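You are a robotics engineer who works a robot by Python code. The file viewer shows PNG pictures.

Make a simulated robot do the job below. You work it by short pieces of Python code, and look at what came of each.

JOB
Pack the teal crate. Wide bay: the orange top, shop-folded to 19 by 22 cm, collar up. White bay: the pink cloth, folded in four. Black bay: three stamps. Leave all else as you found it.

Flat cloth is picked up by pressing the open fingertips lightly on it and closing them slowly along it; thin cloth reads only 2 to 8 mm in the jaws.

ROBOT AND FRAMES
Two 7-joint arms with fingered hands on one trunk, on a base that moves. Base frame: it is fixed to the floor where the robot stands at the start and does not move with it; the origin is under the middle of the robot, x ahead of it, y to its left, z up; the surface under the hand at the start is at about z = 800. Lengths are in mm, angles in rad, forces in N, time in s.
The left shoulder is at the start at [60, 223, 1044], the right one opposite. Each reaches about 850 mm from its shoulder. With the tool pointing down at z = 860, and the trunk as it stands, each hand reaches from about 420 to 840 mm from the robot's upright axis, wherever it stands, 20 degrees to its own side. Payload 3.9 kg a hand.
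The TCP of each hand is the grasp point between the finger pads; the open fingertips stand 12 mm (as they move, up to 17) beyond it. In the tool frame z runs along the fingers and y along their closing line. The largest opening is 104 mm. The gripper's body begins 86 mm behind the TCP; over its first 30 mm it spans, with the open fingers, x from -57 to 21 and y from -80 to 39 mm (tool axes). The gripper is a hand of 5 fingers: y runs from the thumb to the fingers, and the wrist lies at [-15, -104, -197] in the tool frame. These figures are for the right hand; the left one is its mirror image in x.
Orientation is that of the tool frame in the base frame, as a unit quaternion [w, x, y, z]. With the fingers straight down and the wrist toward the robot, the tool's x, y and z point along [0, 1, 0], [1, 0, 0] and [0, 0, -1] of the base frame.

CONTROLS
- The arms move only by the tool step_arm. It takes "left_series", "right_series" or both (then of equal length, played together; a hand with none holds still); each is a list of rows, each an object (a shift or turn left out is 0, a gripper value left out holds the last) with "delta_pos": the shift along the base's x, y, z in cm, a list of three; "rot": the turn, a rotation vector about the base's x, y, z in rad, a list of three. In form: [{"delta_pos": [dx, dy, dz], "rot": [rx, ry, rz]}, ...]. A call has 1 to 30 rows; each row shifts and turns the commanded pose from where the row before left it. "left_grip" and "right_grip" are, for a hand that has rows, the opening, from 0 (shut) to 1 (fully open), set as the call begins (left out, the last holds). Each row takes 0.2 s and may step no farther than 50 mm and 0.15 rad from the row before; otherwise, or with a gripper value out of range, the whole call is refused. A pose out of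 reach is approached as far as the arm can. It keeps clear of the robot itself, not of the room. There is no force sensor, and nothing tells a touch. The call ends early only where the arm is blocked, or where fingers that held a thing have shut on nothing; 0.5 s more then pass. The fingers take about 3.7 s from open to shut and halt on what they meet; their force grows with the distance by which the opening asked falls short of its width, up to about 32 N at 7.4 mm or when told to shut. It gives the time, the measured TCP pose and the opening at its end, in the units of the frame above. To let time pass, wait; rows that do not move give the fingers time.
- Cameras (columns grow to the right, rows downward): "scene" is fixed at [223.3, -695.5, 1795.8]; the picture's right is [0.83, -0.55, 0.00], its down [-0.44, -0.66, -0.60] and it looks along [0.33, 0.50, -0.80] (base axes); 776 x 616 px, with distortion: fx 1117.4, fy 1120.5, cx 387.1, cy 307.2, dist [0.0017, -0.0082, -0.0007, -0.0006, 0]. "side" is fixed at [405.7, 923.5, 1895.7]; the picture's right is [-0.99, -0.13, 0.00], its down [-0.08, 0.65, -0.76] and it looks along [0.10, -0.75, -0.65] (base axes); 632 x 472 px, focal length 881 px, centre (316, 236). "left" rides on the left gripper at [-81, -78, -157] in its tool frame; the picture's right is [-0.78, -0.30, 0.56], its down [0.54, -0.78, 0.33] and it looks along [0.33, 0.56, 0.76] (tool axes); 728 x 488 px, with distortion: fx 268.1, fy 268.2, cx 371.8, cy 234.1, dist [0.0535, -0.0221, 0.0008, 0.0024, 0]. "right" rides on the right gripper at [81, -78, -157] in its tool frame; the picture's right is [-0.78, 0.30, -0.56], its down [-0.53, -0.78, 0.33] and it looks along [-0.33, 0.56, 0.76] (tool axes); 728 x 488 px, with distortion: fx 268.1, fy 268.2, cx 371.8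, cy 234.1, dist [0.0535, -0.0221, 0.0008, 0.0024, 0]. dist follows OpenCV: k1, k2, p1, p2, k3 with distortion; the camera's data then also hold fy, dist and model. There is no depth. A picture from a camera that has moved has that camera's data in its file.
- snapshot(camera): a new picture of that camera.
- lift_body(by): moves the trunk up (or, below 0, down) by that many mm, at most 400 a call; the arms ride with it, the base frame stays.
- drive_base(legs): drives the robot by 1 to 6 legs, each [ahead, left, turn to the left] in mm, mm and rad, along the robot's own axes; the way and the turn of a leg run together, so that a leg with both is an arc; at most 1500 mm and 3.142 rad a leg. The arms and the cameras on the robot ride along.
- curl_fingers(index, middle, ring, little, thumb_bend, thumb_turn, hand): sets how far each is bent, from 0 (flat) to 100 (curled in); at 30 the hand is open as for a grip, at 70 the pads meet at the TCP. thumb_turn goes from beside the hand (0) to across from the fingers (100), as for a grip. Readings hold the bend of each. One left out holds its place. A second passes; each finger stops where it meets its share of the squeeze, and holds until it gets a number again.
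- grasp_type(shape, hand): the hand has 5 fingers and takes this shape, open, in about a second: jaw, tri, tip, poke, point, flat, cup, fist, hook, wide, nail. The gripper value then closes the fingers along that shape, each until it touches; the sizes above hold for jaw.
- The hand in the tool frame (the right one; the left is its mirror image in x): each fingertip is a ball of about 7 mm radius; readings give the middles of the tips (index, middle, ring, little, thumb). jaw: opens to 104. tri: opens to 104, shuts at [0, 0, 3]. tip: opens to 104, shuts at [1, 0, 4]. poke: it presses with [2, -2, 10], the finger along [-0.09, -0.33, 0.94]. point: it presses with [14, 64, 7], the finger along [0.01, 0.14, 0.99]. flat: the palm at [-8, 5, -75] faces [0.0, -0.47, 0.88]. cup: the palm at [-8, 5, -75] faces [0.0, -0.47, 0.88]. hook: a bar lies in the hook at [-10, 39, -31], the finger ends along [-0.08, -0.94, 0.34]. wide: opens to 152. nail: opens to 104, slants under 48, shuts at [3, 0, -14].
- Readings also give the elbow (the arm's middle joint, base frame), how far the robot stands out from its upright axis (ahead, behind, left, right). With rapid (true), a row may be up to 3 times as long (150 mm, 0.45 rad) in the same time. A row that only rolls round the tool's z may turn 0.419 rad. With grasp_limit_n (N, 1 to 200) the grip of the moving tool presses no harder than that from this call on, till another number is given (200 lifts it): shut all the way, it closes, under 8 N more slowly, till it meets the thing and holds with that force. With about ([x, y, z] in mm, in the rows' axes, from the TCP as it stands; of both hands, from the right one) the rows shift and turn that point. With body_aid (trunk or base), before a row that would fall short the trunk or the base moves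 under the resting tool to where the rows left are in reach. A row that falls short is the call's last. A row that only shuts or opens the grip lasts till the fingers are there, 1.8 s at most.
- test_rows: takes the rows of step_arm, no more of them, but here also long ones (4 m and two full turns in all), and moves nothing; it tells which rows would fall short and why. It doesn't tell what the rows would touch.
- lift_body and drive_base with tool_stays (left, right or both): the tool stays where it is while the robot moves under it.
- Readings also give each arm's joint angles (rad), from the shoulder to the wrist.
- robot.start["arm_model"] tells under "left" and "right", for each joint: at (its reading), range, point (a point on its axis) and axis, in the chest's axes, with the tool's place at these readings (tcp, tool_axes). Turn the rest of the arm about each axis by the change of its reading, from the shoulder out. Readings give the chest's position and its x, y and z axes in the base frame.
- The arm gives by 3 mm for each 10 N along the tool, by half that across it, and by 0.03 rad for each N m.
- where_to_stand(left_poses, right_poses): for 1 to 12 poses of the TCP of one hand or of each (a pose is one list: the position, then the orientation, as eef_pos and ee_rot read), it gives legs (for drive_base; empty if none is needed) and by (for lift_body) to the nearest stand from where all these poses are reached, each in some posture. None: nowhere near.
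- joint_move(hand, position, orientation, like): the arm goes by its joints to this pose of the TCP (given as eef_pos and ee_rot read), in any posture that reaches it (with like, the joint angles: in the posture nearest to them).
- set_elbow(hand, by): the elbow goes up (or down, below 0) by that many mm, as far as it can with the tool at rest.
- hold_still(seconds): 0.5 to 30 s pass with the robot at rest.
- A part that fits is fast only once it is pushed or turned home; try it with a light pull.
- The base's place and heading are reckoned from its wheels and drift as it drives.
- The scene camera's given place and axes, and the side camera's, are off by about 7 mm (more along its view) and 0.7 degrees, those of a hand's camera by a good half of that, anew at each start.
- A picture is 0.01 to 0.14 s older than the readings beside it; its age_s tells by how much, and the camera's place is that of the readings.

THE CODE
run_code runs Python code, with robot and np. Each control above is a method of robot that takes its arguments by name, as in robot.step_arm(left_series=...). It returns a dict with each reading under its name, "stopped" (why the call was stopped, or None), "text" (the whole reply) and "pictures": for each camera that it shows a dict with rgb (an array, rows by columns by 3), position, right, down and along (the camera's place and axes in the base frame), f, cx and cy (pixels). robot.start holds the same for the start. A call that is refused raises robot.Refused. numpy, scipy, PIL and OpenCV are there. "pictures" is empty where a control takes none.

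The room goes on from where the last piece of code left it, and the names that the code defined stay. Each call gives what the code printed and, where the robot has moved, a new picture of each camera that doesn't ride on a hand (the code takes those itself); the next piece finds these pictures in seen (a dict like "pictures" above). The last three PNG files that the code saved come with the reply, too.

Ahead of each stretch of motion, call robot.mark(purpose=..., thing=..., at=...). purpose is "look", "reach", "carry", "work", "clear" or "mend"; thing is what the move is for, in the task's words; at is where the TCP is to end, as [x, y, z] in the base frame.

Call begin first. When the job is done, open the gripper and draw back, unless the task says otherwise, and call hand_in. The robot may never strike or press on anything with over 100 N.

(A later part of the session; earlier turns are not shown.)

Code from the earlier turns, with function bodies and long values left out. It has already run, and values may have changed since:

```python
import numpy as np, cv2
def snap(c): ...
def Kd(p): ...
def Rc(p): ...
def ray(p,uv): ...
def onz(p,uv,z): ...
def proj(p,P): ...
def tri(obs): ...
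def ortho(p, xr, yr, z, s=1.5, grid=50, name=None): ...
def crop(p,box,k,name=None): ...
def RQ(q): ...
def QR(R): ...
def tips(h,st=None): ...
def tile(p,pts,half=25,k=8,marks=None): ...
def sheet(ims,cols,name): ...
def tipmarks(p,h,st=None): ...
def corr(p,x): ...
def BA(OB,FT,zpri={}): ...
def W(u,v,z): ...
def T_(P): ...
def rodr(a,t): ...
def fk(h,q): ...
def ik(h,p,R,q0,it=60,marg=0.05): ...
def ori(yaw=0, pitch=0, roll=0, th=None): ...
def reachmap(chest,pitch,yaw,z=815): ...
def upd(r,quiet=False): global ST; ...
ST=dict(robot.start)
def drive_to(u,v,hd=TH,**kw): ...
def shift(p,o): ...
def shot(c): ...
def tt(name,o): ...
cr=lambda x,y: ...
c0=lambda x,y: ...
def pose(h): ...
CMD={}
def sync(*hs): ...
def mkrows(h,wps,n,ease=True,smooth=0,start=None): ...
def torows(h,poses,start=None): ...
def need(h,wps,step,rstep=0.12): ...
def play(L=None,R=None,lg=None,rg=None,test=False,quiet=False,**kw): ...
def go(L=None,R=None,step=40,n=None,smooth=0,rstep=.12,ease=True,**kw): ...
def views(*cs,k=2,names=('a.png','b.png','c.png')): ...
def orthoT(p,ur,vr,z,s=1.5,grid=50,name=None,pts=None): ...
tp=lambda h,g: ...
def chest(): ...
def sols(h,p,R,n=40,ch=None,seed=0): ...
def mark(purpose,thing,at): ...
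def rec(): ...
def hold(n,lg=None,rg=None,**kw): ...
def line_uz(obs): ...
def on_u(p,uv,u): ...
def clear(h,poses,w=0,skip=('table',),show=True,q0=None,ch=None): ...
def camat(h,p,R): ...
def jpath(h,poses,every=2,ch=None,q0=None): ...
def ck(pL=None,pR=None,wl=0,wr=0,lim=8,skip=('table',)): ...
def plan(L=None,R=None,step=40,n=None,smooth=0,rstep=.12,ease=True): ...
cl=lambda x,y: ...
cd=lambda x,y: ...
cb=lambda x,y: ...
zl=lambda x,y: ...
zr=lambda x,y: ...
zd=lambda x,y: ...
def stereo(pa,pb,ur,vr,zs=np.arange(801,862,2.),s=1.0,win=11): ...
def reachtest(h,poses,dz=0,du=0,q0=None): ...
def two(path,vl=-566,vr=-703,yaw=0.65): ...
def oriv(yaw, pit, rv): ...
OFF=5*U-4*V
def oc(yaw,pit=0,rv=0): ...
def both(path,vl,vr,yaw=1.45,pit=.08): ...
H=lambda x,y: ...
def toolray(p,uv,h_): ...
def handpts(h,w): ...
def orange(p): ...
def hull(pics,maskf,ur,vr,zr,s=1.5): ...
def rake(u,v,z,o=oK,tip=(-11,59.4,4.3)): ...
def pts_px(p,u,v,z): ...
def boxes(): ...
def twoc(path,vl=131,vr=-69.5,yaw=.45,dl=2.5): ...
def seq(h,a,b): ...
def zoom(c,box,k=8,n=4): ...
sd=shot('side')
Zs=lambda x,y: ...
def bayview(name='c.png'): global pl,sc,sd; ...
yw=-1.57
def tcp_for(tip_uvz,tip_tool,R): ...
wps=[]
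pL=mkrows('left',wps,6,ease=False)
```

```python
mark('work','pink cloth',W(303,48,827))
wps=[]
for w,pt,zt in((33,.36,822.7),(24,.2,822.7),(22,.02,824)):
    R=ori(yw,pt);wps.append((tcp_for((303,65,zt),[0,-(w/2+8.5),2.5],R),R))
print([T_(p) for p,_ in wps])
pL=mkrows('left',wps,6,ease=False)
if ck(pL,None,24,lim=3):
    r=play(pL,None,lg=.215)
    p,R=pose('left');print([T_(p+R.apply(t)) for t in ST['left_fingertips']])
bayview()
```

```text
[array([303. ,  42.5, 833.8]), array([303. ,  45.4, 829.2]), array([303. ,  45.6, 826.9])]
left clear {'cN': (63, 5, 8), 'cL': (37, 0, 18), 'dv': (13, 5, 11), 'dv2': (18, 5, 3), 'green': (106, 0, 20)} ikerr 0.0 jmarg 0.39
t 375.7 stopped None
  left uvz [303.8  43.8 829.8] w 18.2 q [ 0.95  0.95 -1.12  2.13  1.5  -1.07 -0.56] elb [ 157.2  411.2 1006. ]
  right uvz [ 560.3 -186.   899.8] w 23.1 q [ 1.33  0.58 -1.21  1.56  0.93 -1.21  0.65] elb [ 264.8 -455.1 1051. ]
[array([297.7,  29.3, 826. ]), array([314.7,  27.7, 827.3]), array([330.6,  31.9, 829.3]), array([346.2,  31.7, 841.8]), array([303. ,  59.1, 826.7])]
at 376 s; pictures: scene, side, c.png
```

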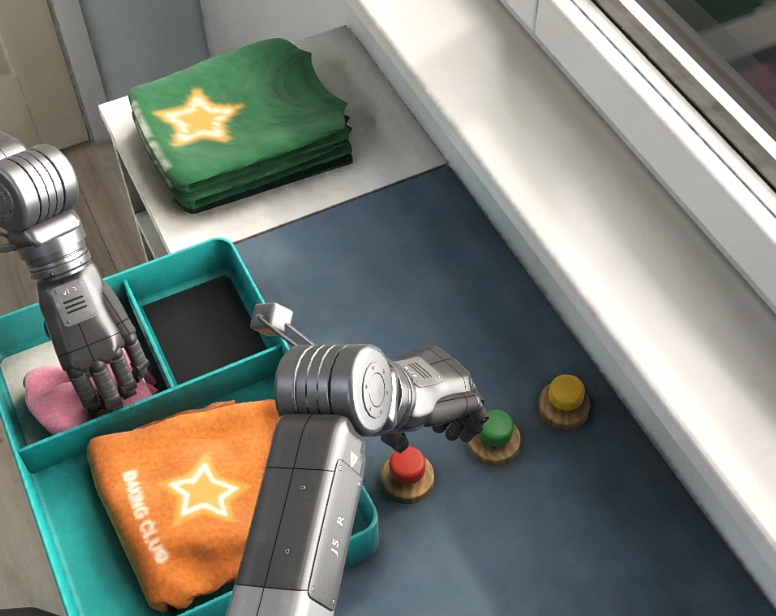

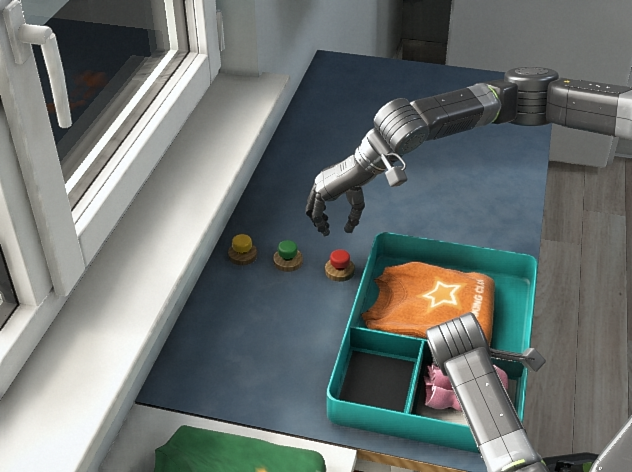

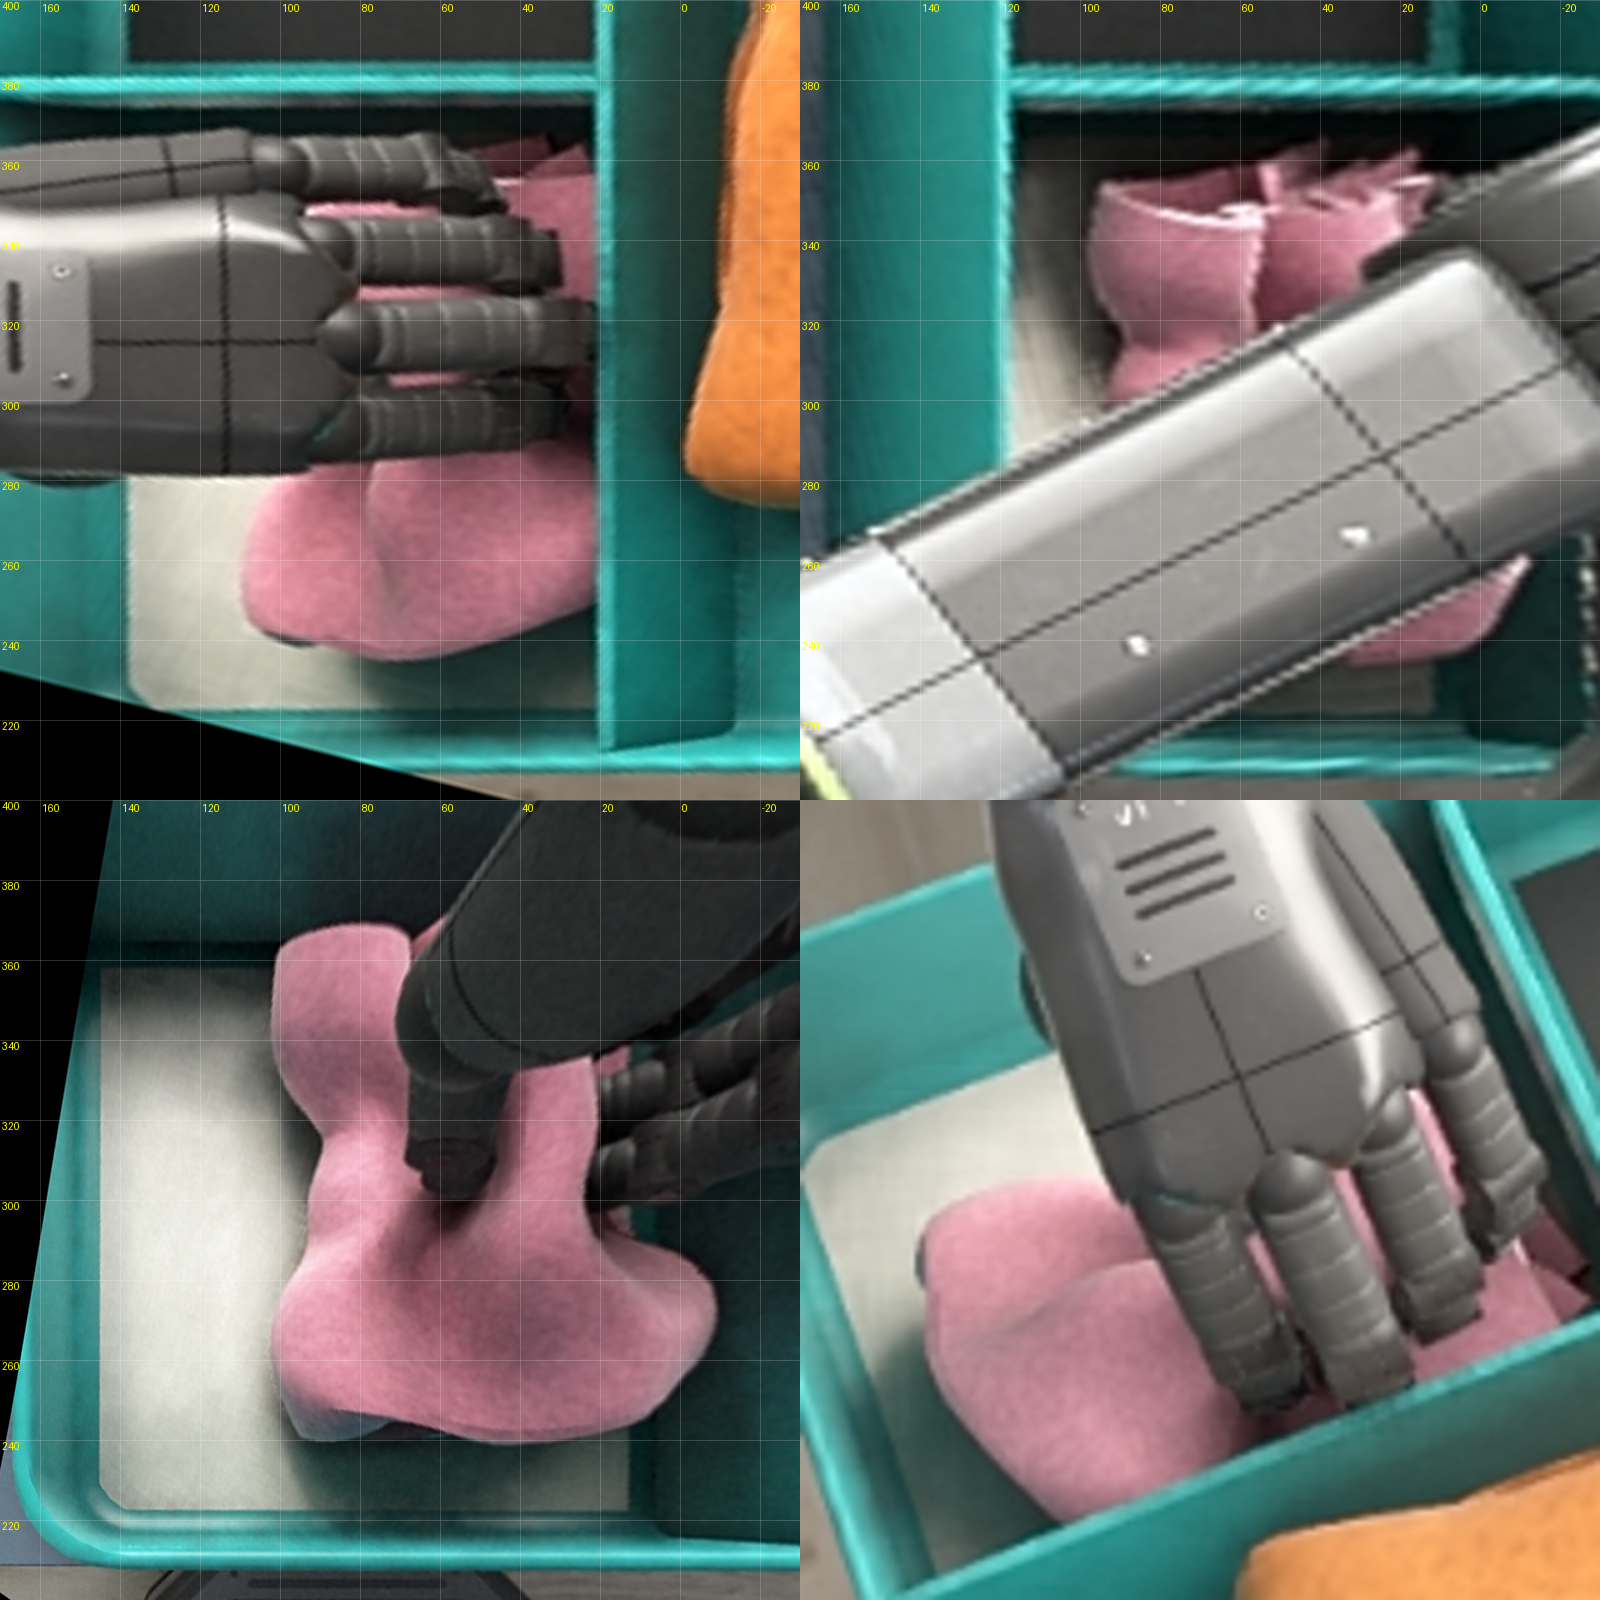

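```python
mark('work','pink cloth',W(303,76,834))
wps=[]
for w,pt in((24,-.14),(36,-.2),(58,-.18),(80,-.15)):
    R=ori(yw,pt);wps.append((tcp_for((303,29.5,823.8),[0,(w/2+6.5),4.2],R),R))
print([T_(p) for p,_ in wps])
# rows in step with the opening (about 5.6 mm a row)
ws=np.minimum(80,18+5.6*np.arange(1,13)-2)
pts=np.interp(ws,[18,24,36,58,80],[0,-.14,-.2,-.18,-.15]);pts[0]=-.09
pL=[(tcp_for((303,29.5,823.8),[0,(w/2+6.5),4.2],ori(yw,p)),ori(yw,p)) for w,p in zip(ws,pts)]
for i in(1,3,7,11):clear('left',[pL[i]],ws[i])
if ck(pL,None,20,lim=3):
    r=play(pL,None,lg=.77)
    p,R=pose('left');print([T_(p+R.apply(t)) for t in ST['left_fingertips']])
bayview()
```

```text
[array([303. ,  47.2, 830.5]), array([303. ,  52.7, 832.8]), array([303. ,  63.7, 834.3]), array([303. ,  74.9, 834.9])]
left clear {'cN': (63, 0, 8), 'cL': (70, 0, 17), 'dv': (9, 0, 8), 'dv2': (17, 0, 3)} ikerr 0.1 jmarg 0.37
left clear {'cN': (62, 0, 8), 'cL': (60, 0, 16), 'dv': (8, 0, 8), 'dv2': (17, 0, 3)} ikerr 0.2 jmarg 0.37
left clear {'cN': (63, 0, 8), 'cL': (38, 0, 16), 'dv': (11, 0, 8), 'dv2': (17, 0, 3)} ikerr 0.1 jmarg 0.37
left clear {'cN': (63, 0, 8), 'cL': (18, 0, 16), 'dv': (14, 0, 8), 'dv2': (17, 0, 3)} ikerr 0.0 jmarg 0.36
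left clear {'cN': (63, 11, 11), 'cL': (48, 11, 17), 'dv': (10, 1, 8), 'dv2': (17, 1, 3)} ikerr 0.2 jmarg 0.36
t 378.7 stopped None
  left uvz [304.1  74.7 834.7] w 78.8 q [ 1.05  0.95 -1.17  2.15  1.46 -1.23 -0.48] elb [ 168.2  411.6 1022. ]
  right uvz [ 560.3 -185.4  900. ] w 23.1 q [ 1.33  0.58 -1.21  1.56  0.93 -1.21  0.65] elb [ 263.8 -455.3 1051. ]
[array([298.2,  29.9, 823.4]), array([314.8,  28.9, 823.2]), array([330.6,  27.6, 828.3]), array([347.9,  25.7, 841.3]), array([304.3, 122.8, 838.6])]
at 379 s; pictures: scene, side, c.png
```

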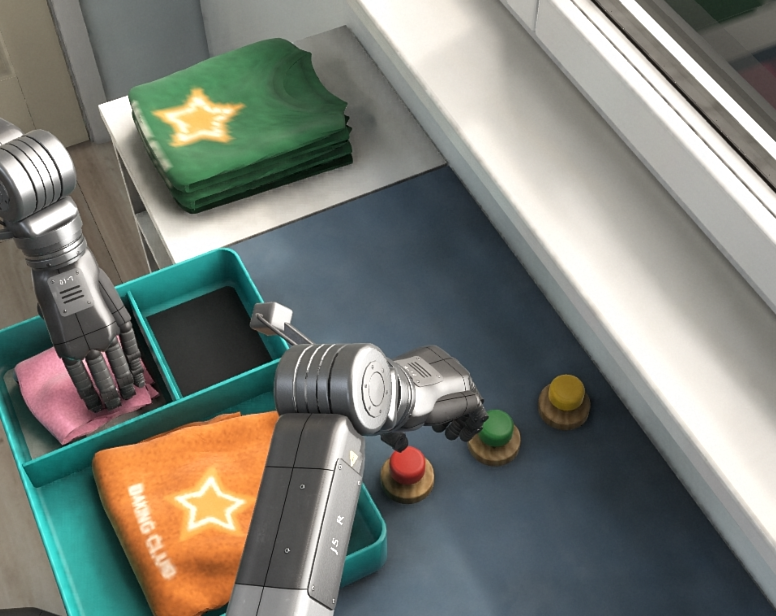

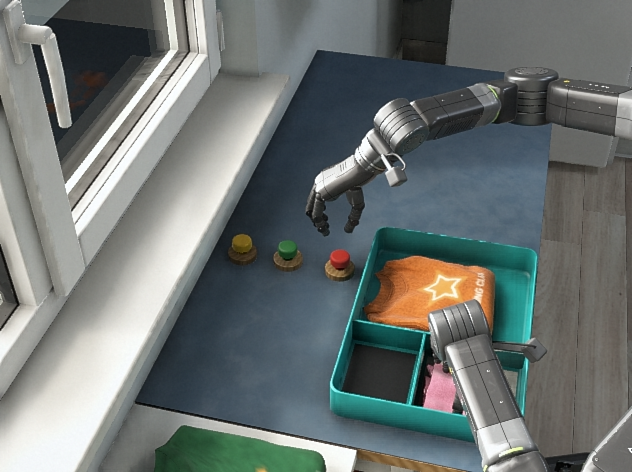

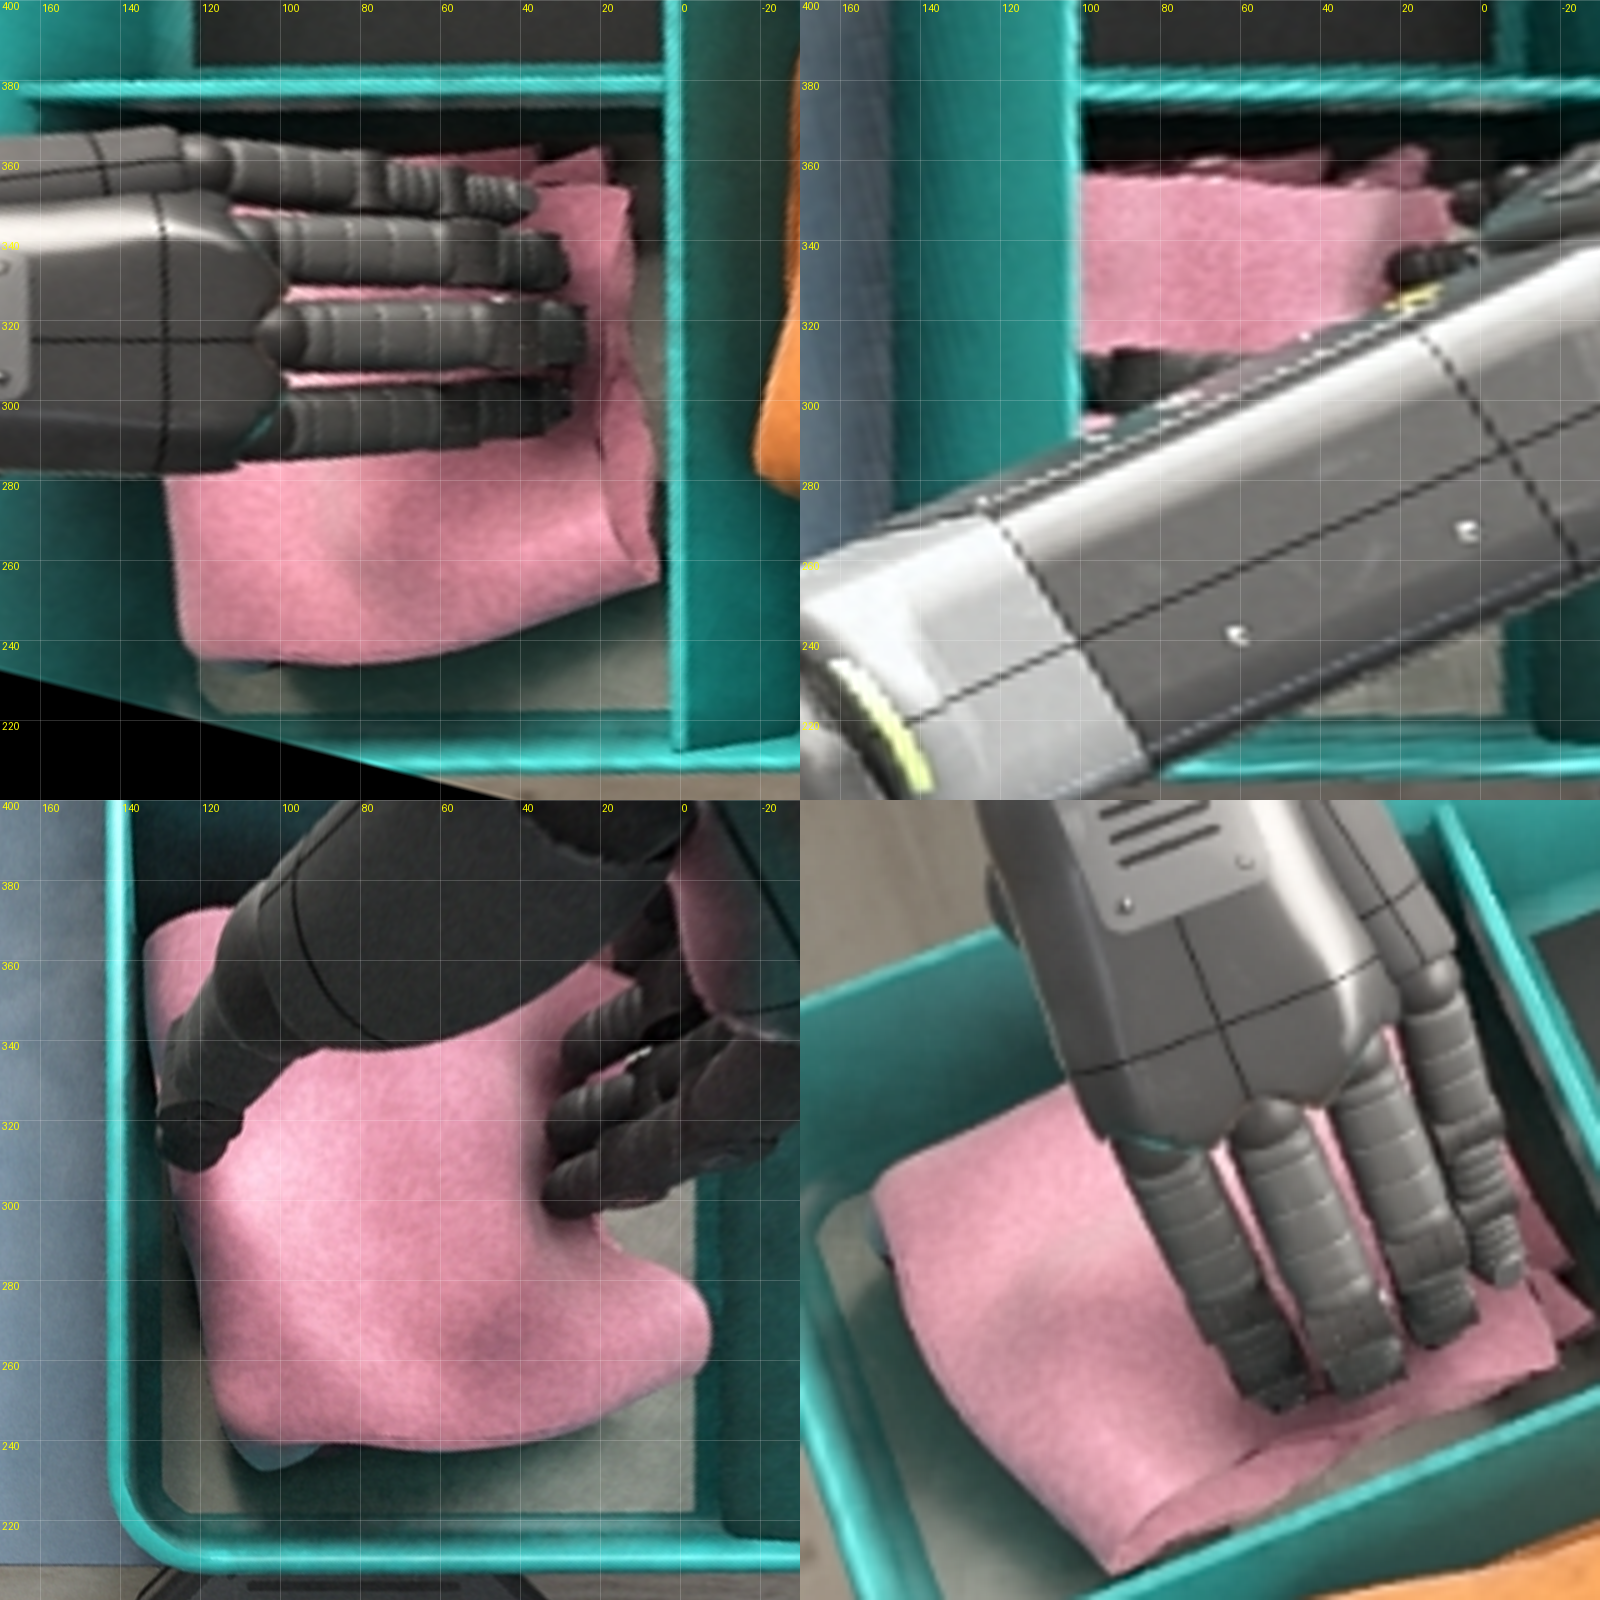

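```python
mark('clear','pink cloth',W(300,190,960))
R=CMD['left'][1]
pL=mkrows('left',[(W(303,72,850),R),(W(303,72,885),ori(yw,-.1)),(W(320,150,940),ori(-1.35,0)),(W(350,260,960),ori(-1.0,0.1))],12,smooth=1)
if ck(pL,None,79,lim=3): r=play(pL,None)
bayview()
s0=robot.start['pictures']['scene'];sc=shot('scene')
a=orthoT(s0,(170,560),(-300,220),855,s=1.7,grid=20);b=orthoT(sc,(170,560),(-300,220),855,s=1.7,grid=20)
sheet([a,b],1,'a.png')
```

```text
left clear {'cN': (63, 0, 11), 'cL': (21, 0, 16), 'dv': (18, 0, 11), 'dv2': (23, 0, 15), 'green': (96, 10, 14)} ikerr 0.4 jmarg 0.33
t 381.6 stopped None
  left uvz [350.3 260.7 959. ] w 77.7 q [ 0.99  1.57 -0.87  2.01  2.02 -1.   -0.67] elb [  14.8  483.8 1131. ]
  right uvz [ 560.3 -184.7  900. ] w 23.1 q [ 1.33  0.58 -1.21  1.56  0.93 -1.21  0.64] elb [ 263.8 -455.3 1051. ]
at 382 s; pictures: scene, side, c.png, a.png
```

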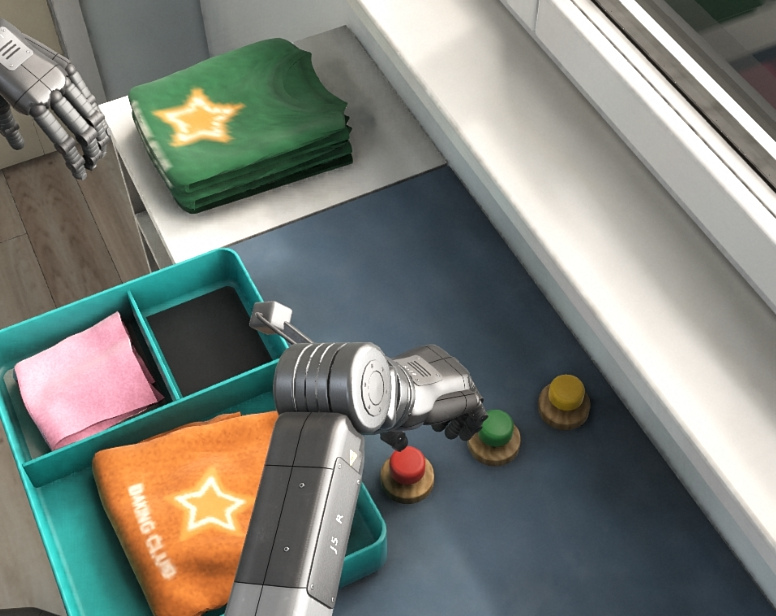

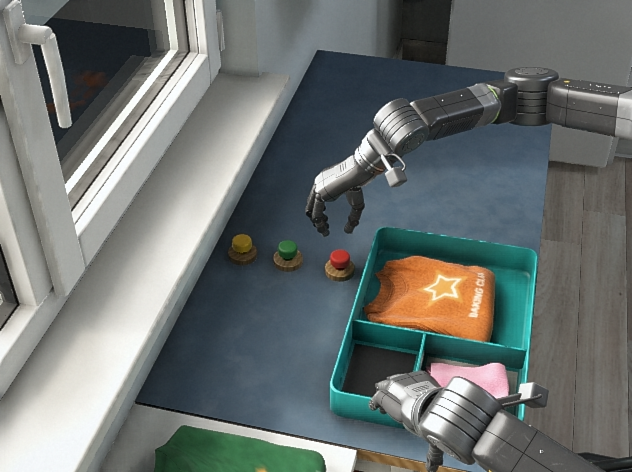

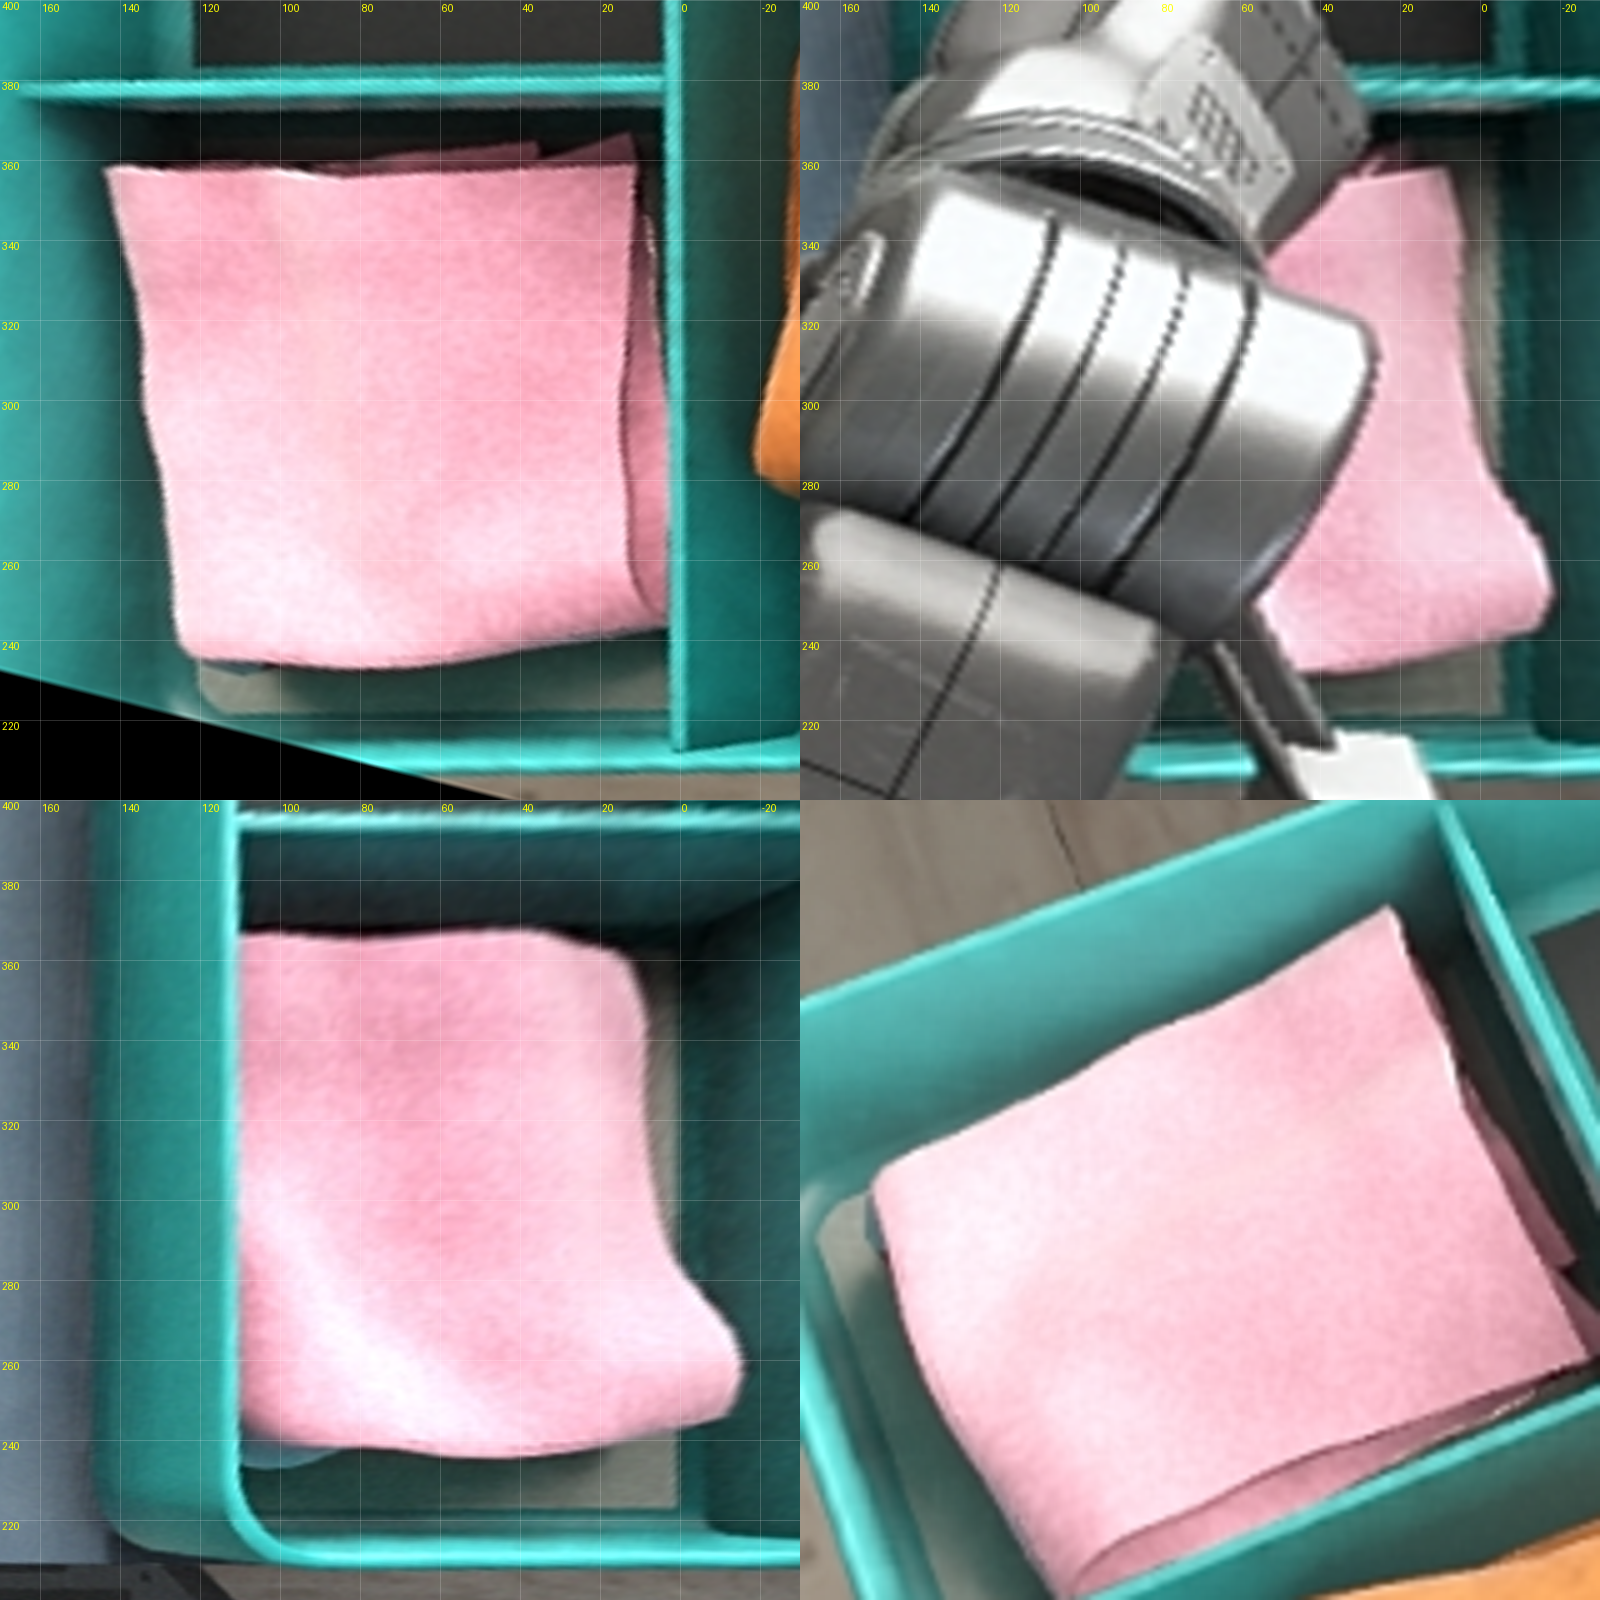

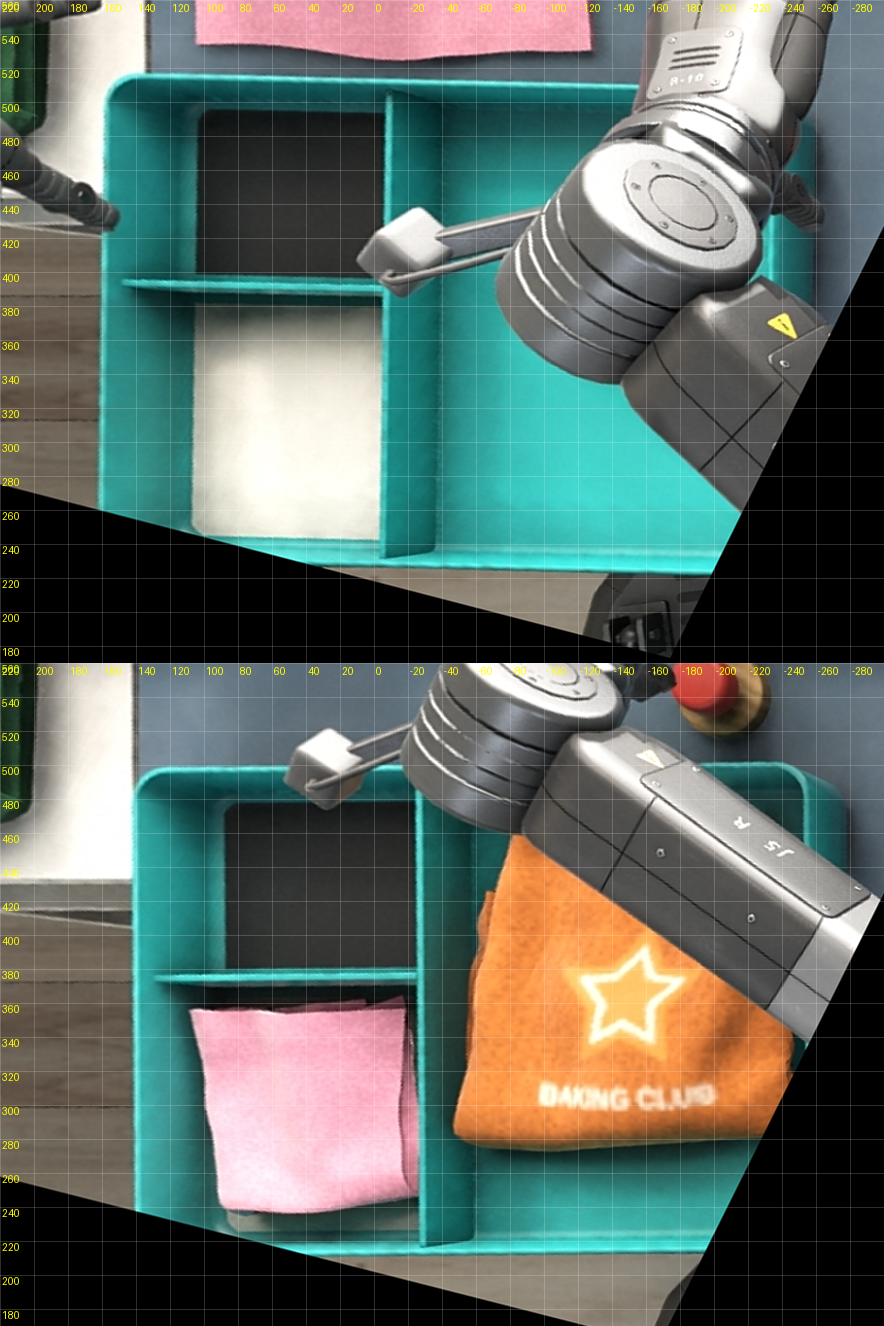

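```python
s0=dict(sc);s0['rgb']=robot.start['pictures']['scene']['rgb']
d0=dict(sd);d0['rgb']=robot.start['pictures']['side']['rgb']
ims=[orthoT(p,(170,560),(-300,220),855,s=1.5,grid=20) for p in(s0,sc,d0,sd)]
sheet(ims,2,'a.png')
print(OFF, T_(OFF))
```

```text
[ 4.453 -4.601  0.   ] [ 5. -4.  0.]
at 382 s; pictures: a.png
```

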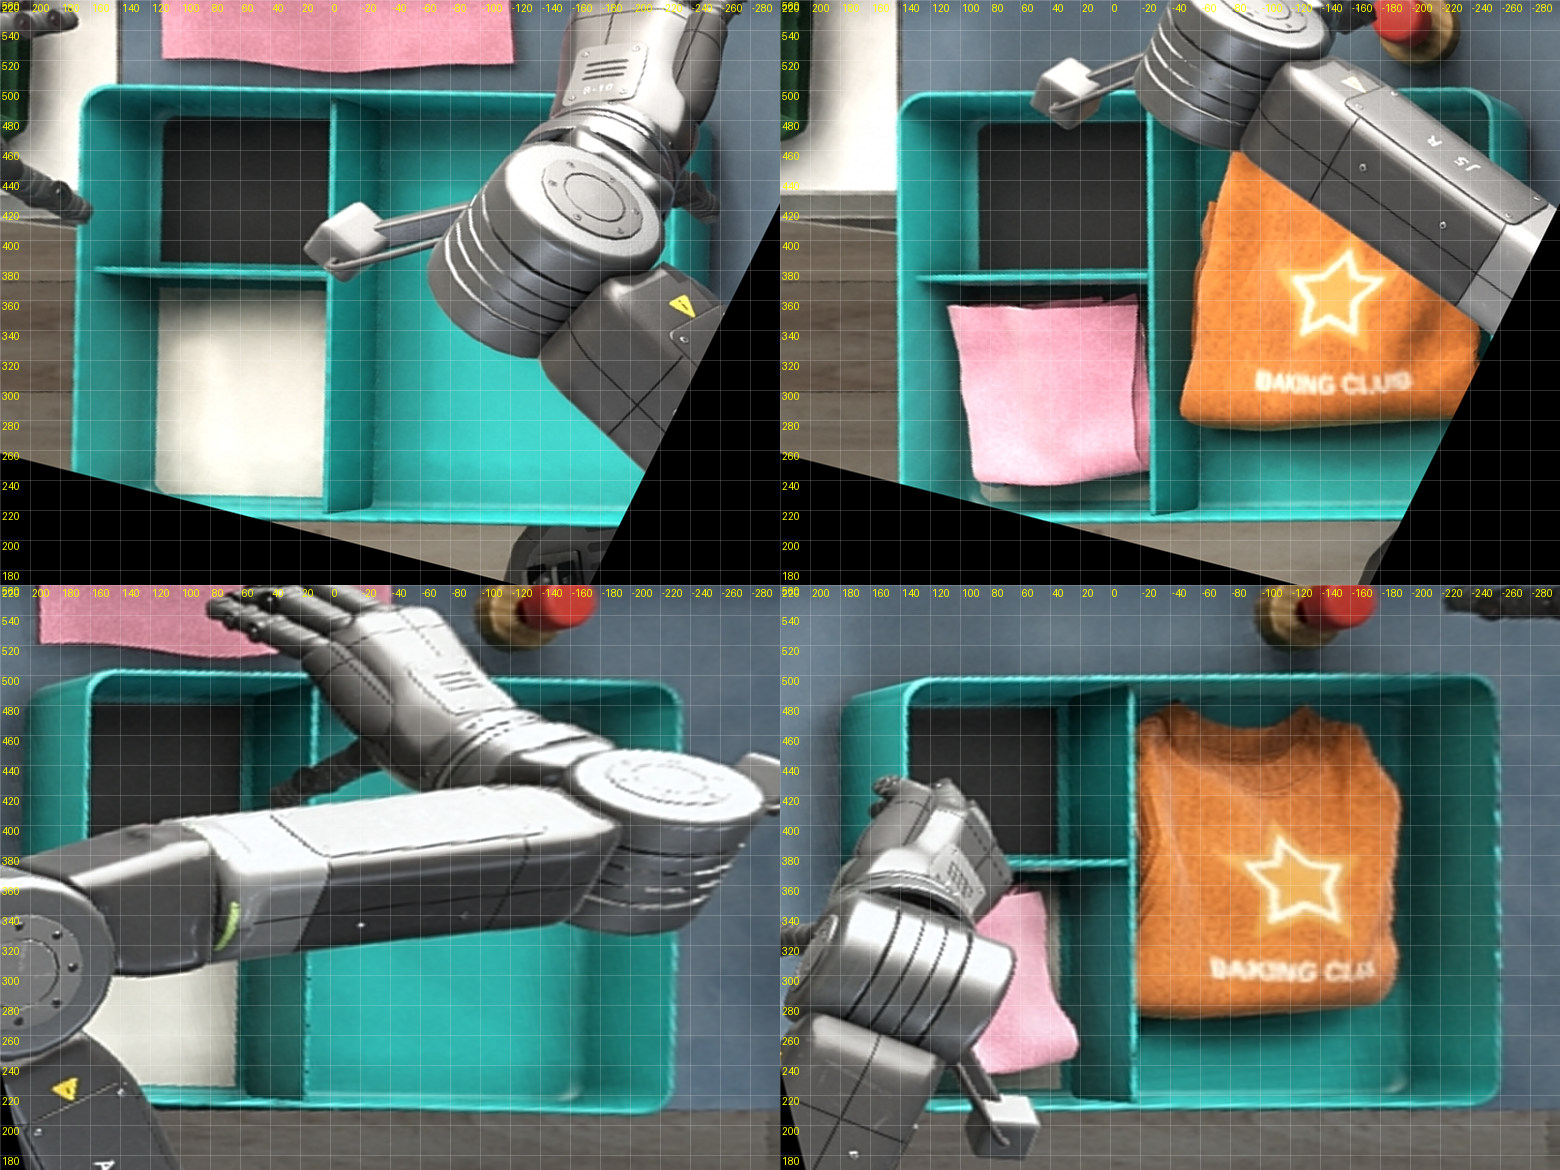

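```python
pr=shot('right');pl=shot('left');sc=shot('scene');sd=shot('side')
A=zoom('scene',(370,365,600,510),5,4);B=zoom('side',(220,225,365,290),8,4);C=zoom('right',(255,255,355,345),8,4)
sheet([A,B,C],1,'a.png')
ims=[orthoT(p,(360,520),(-50,160),z,s=3.5,grid=10) for p in(sc,sd) for z in(804,852)]
sheet(ims,2,'b.png')
print(T_(sc['position']),T_(sd['position']),T_(pr['position']),T_(pl['position']))
```

```text
[ 311.4 -664.6 1796.5] [ 293.6  963.3 1896.2] [ 462.7 -136.9 1059.1] [ 233.1  297.2 1107.7]
at 382 s; pictures: b.png
```

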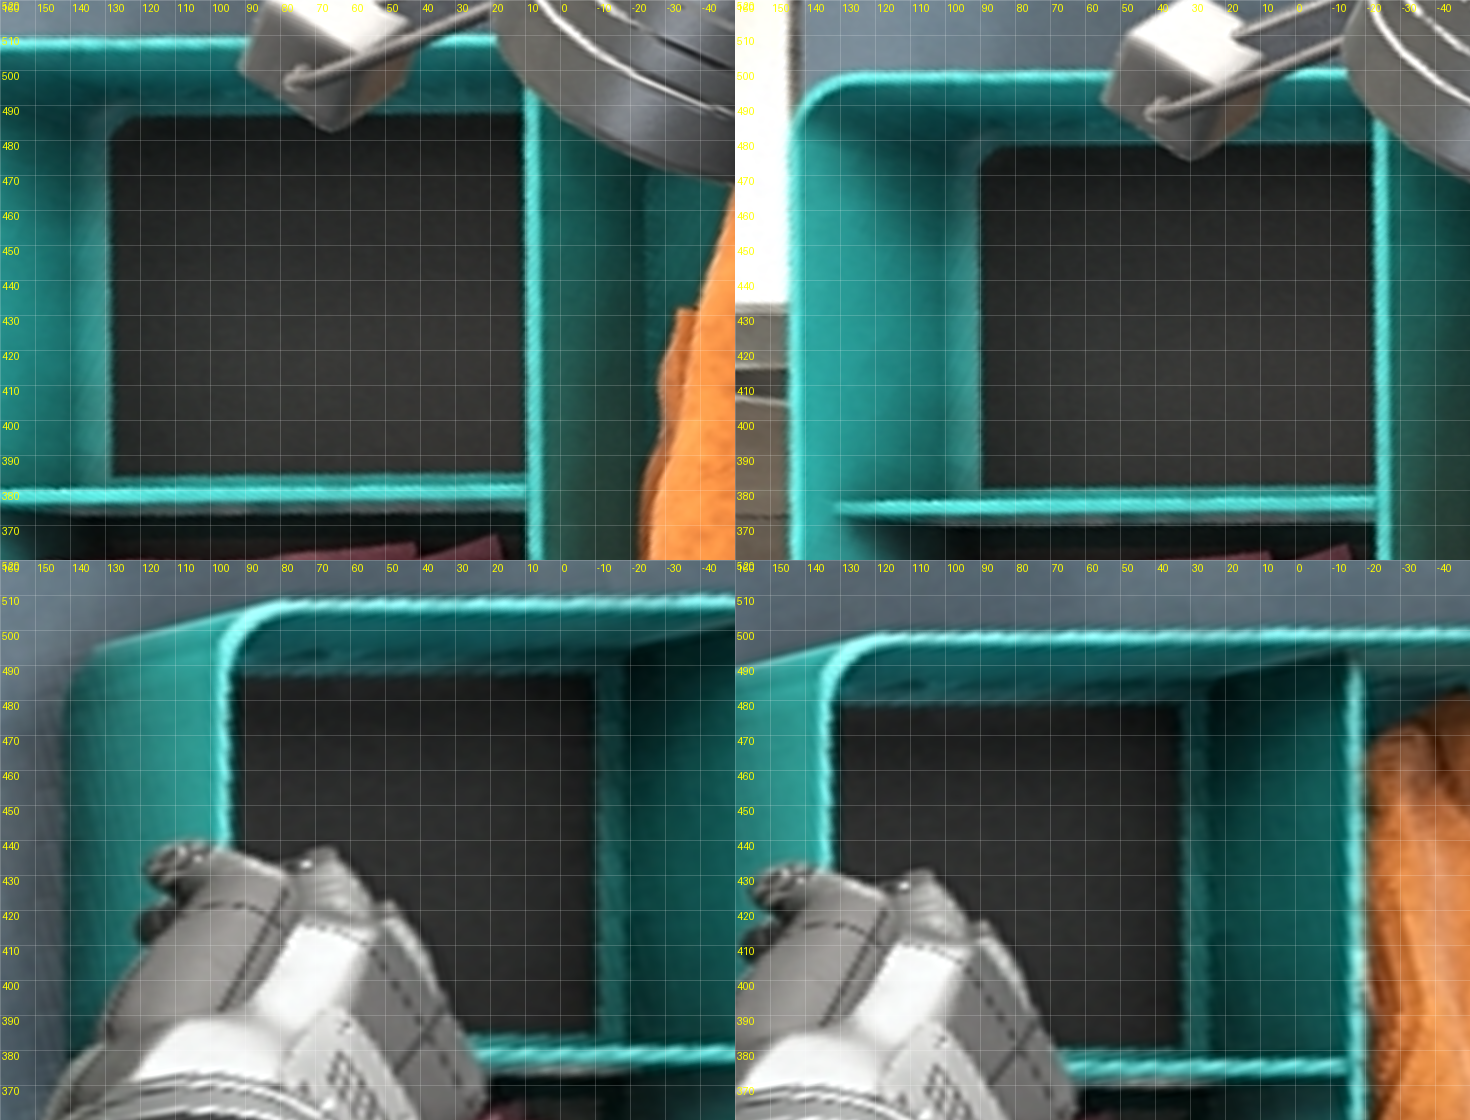

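```python
sheet([A,B,C],1,'c.png')
ims=[orthoT(p,(510,780),(-230,-130),z,s=3.2,grid=10) for z in(838,811) for p in(sc,sd,pr)]
sheet(ims,6,'b.png')
```

```text
at 382 s; pictures: b.png
```

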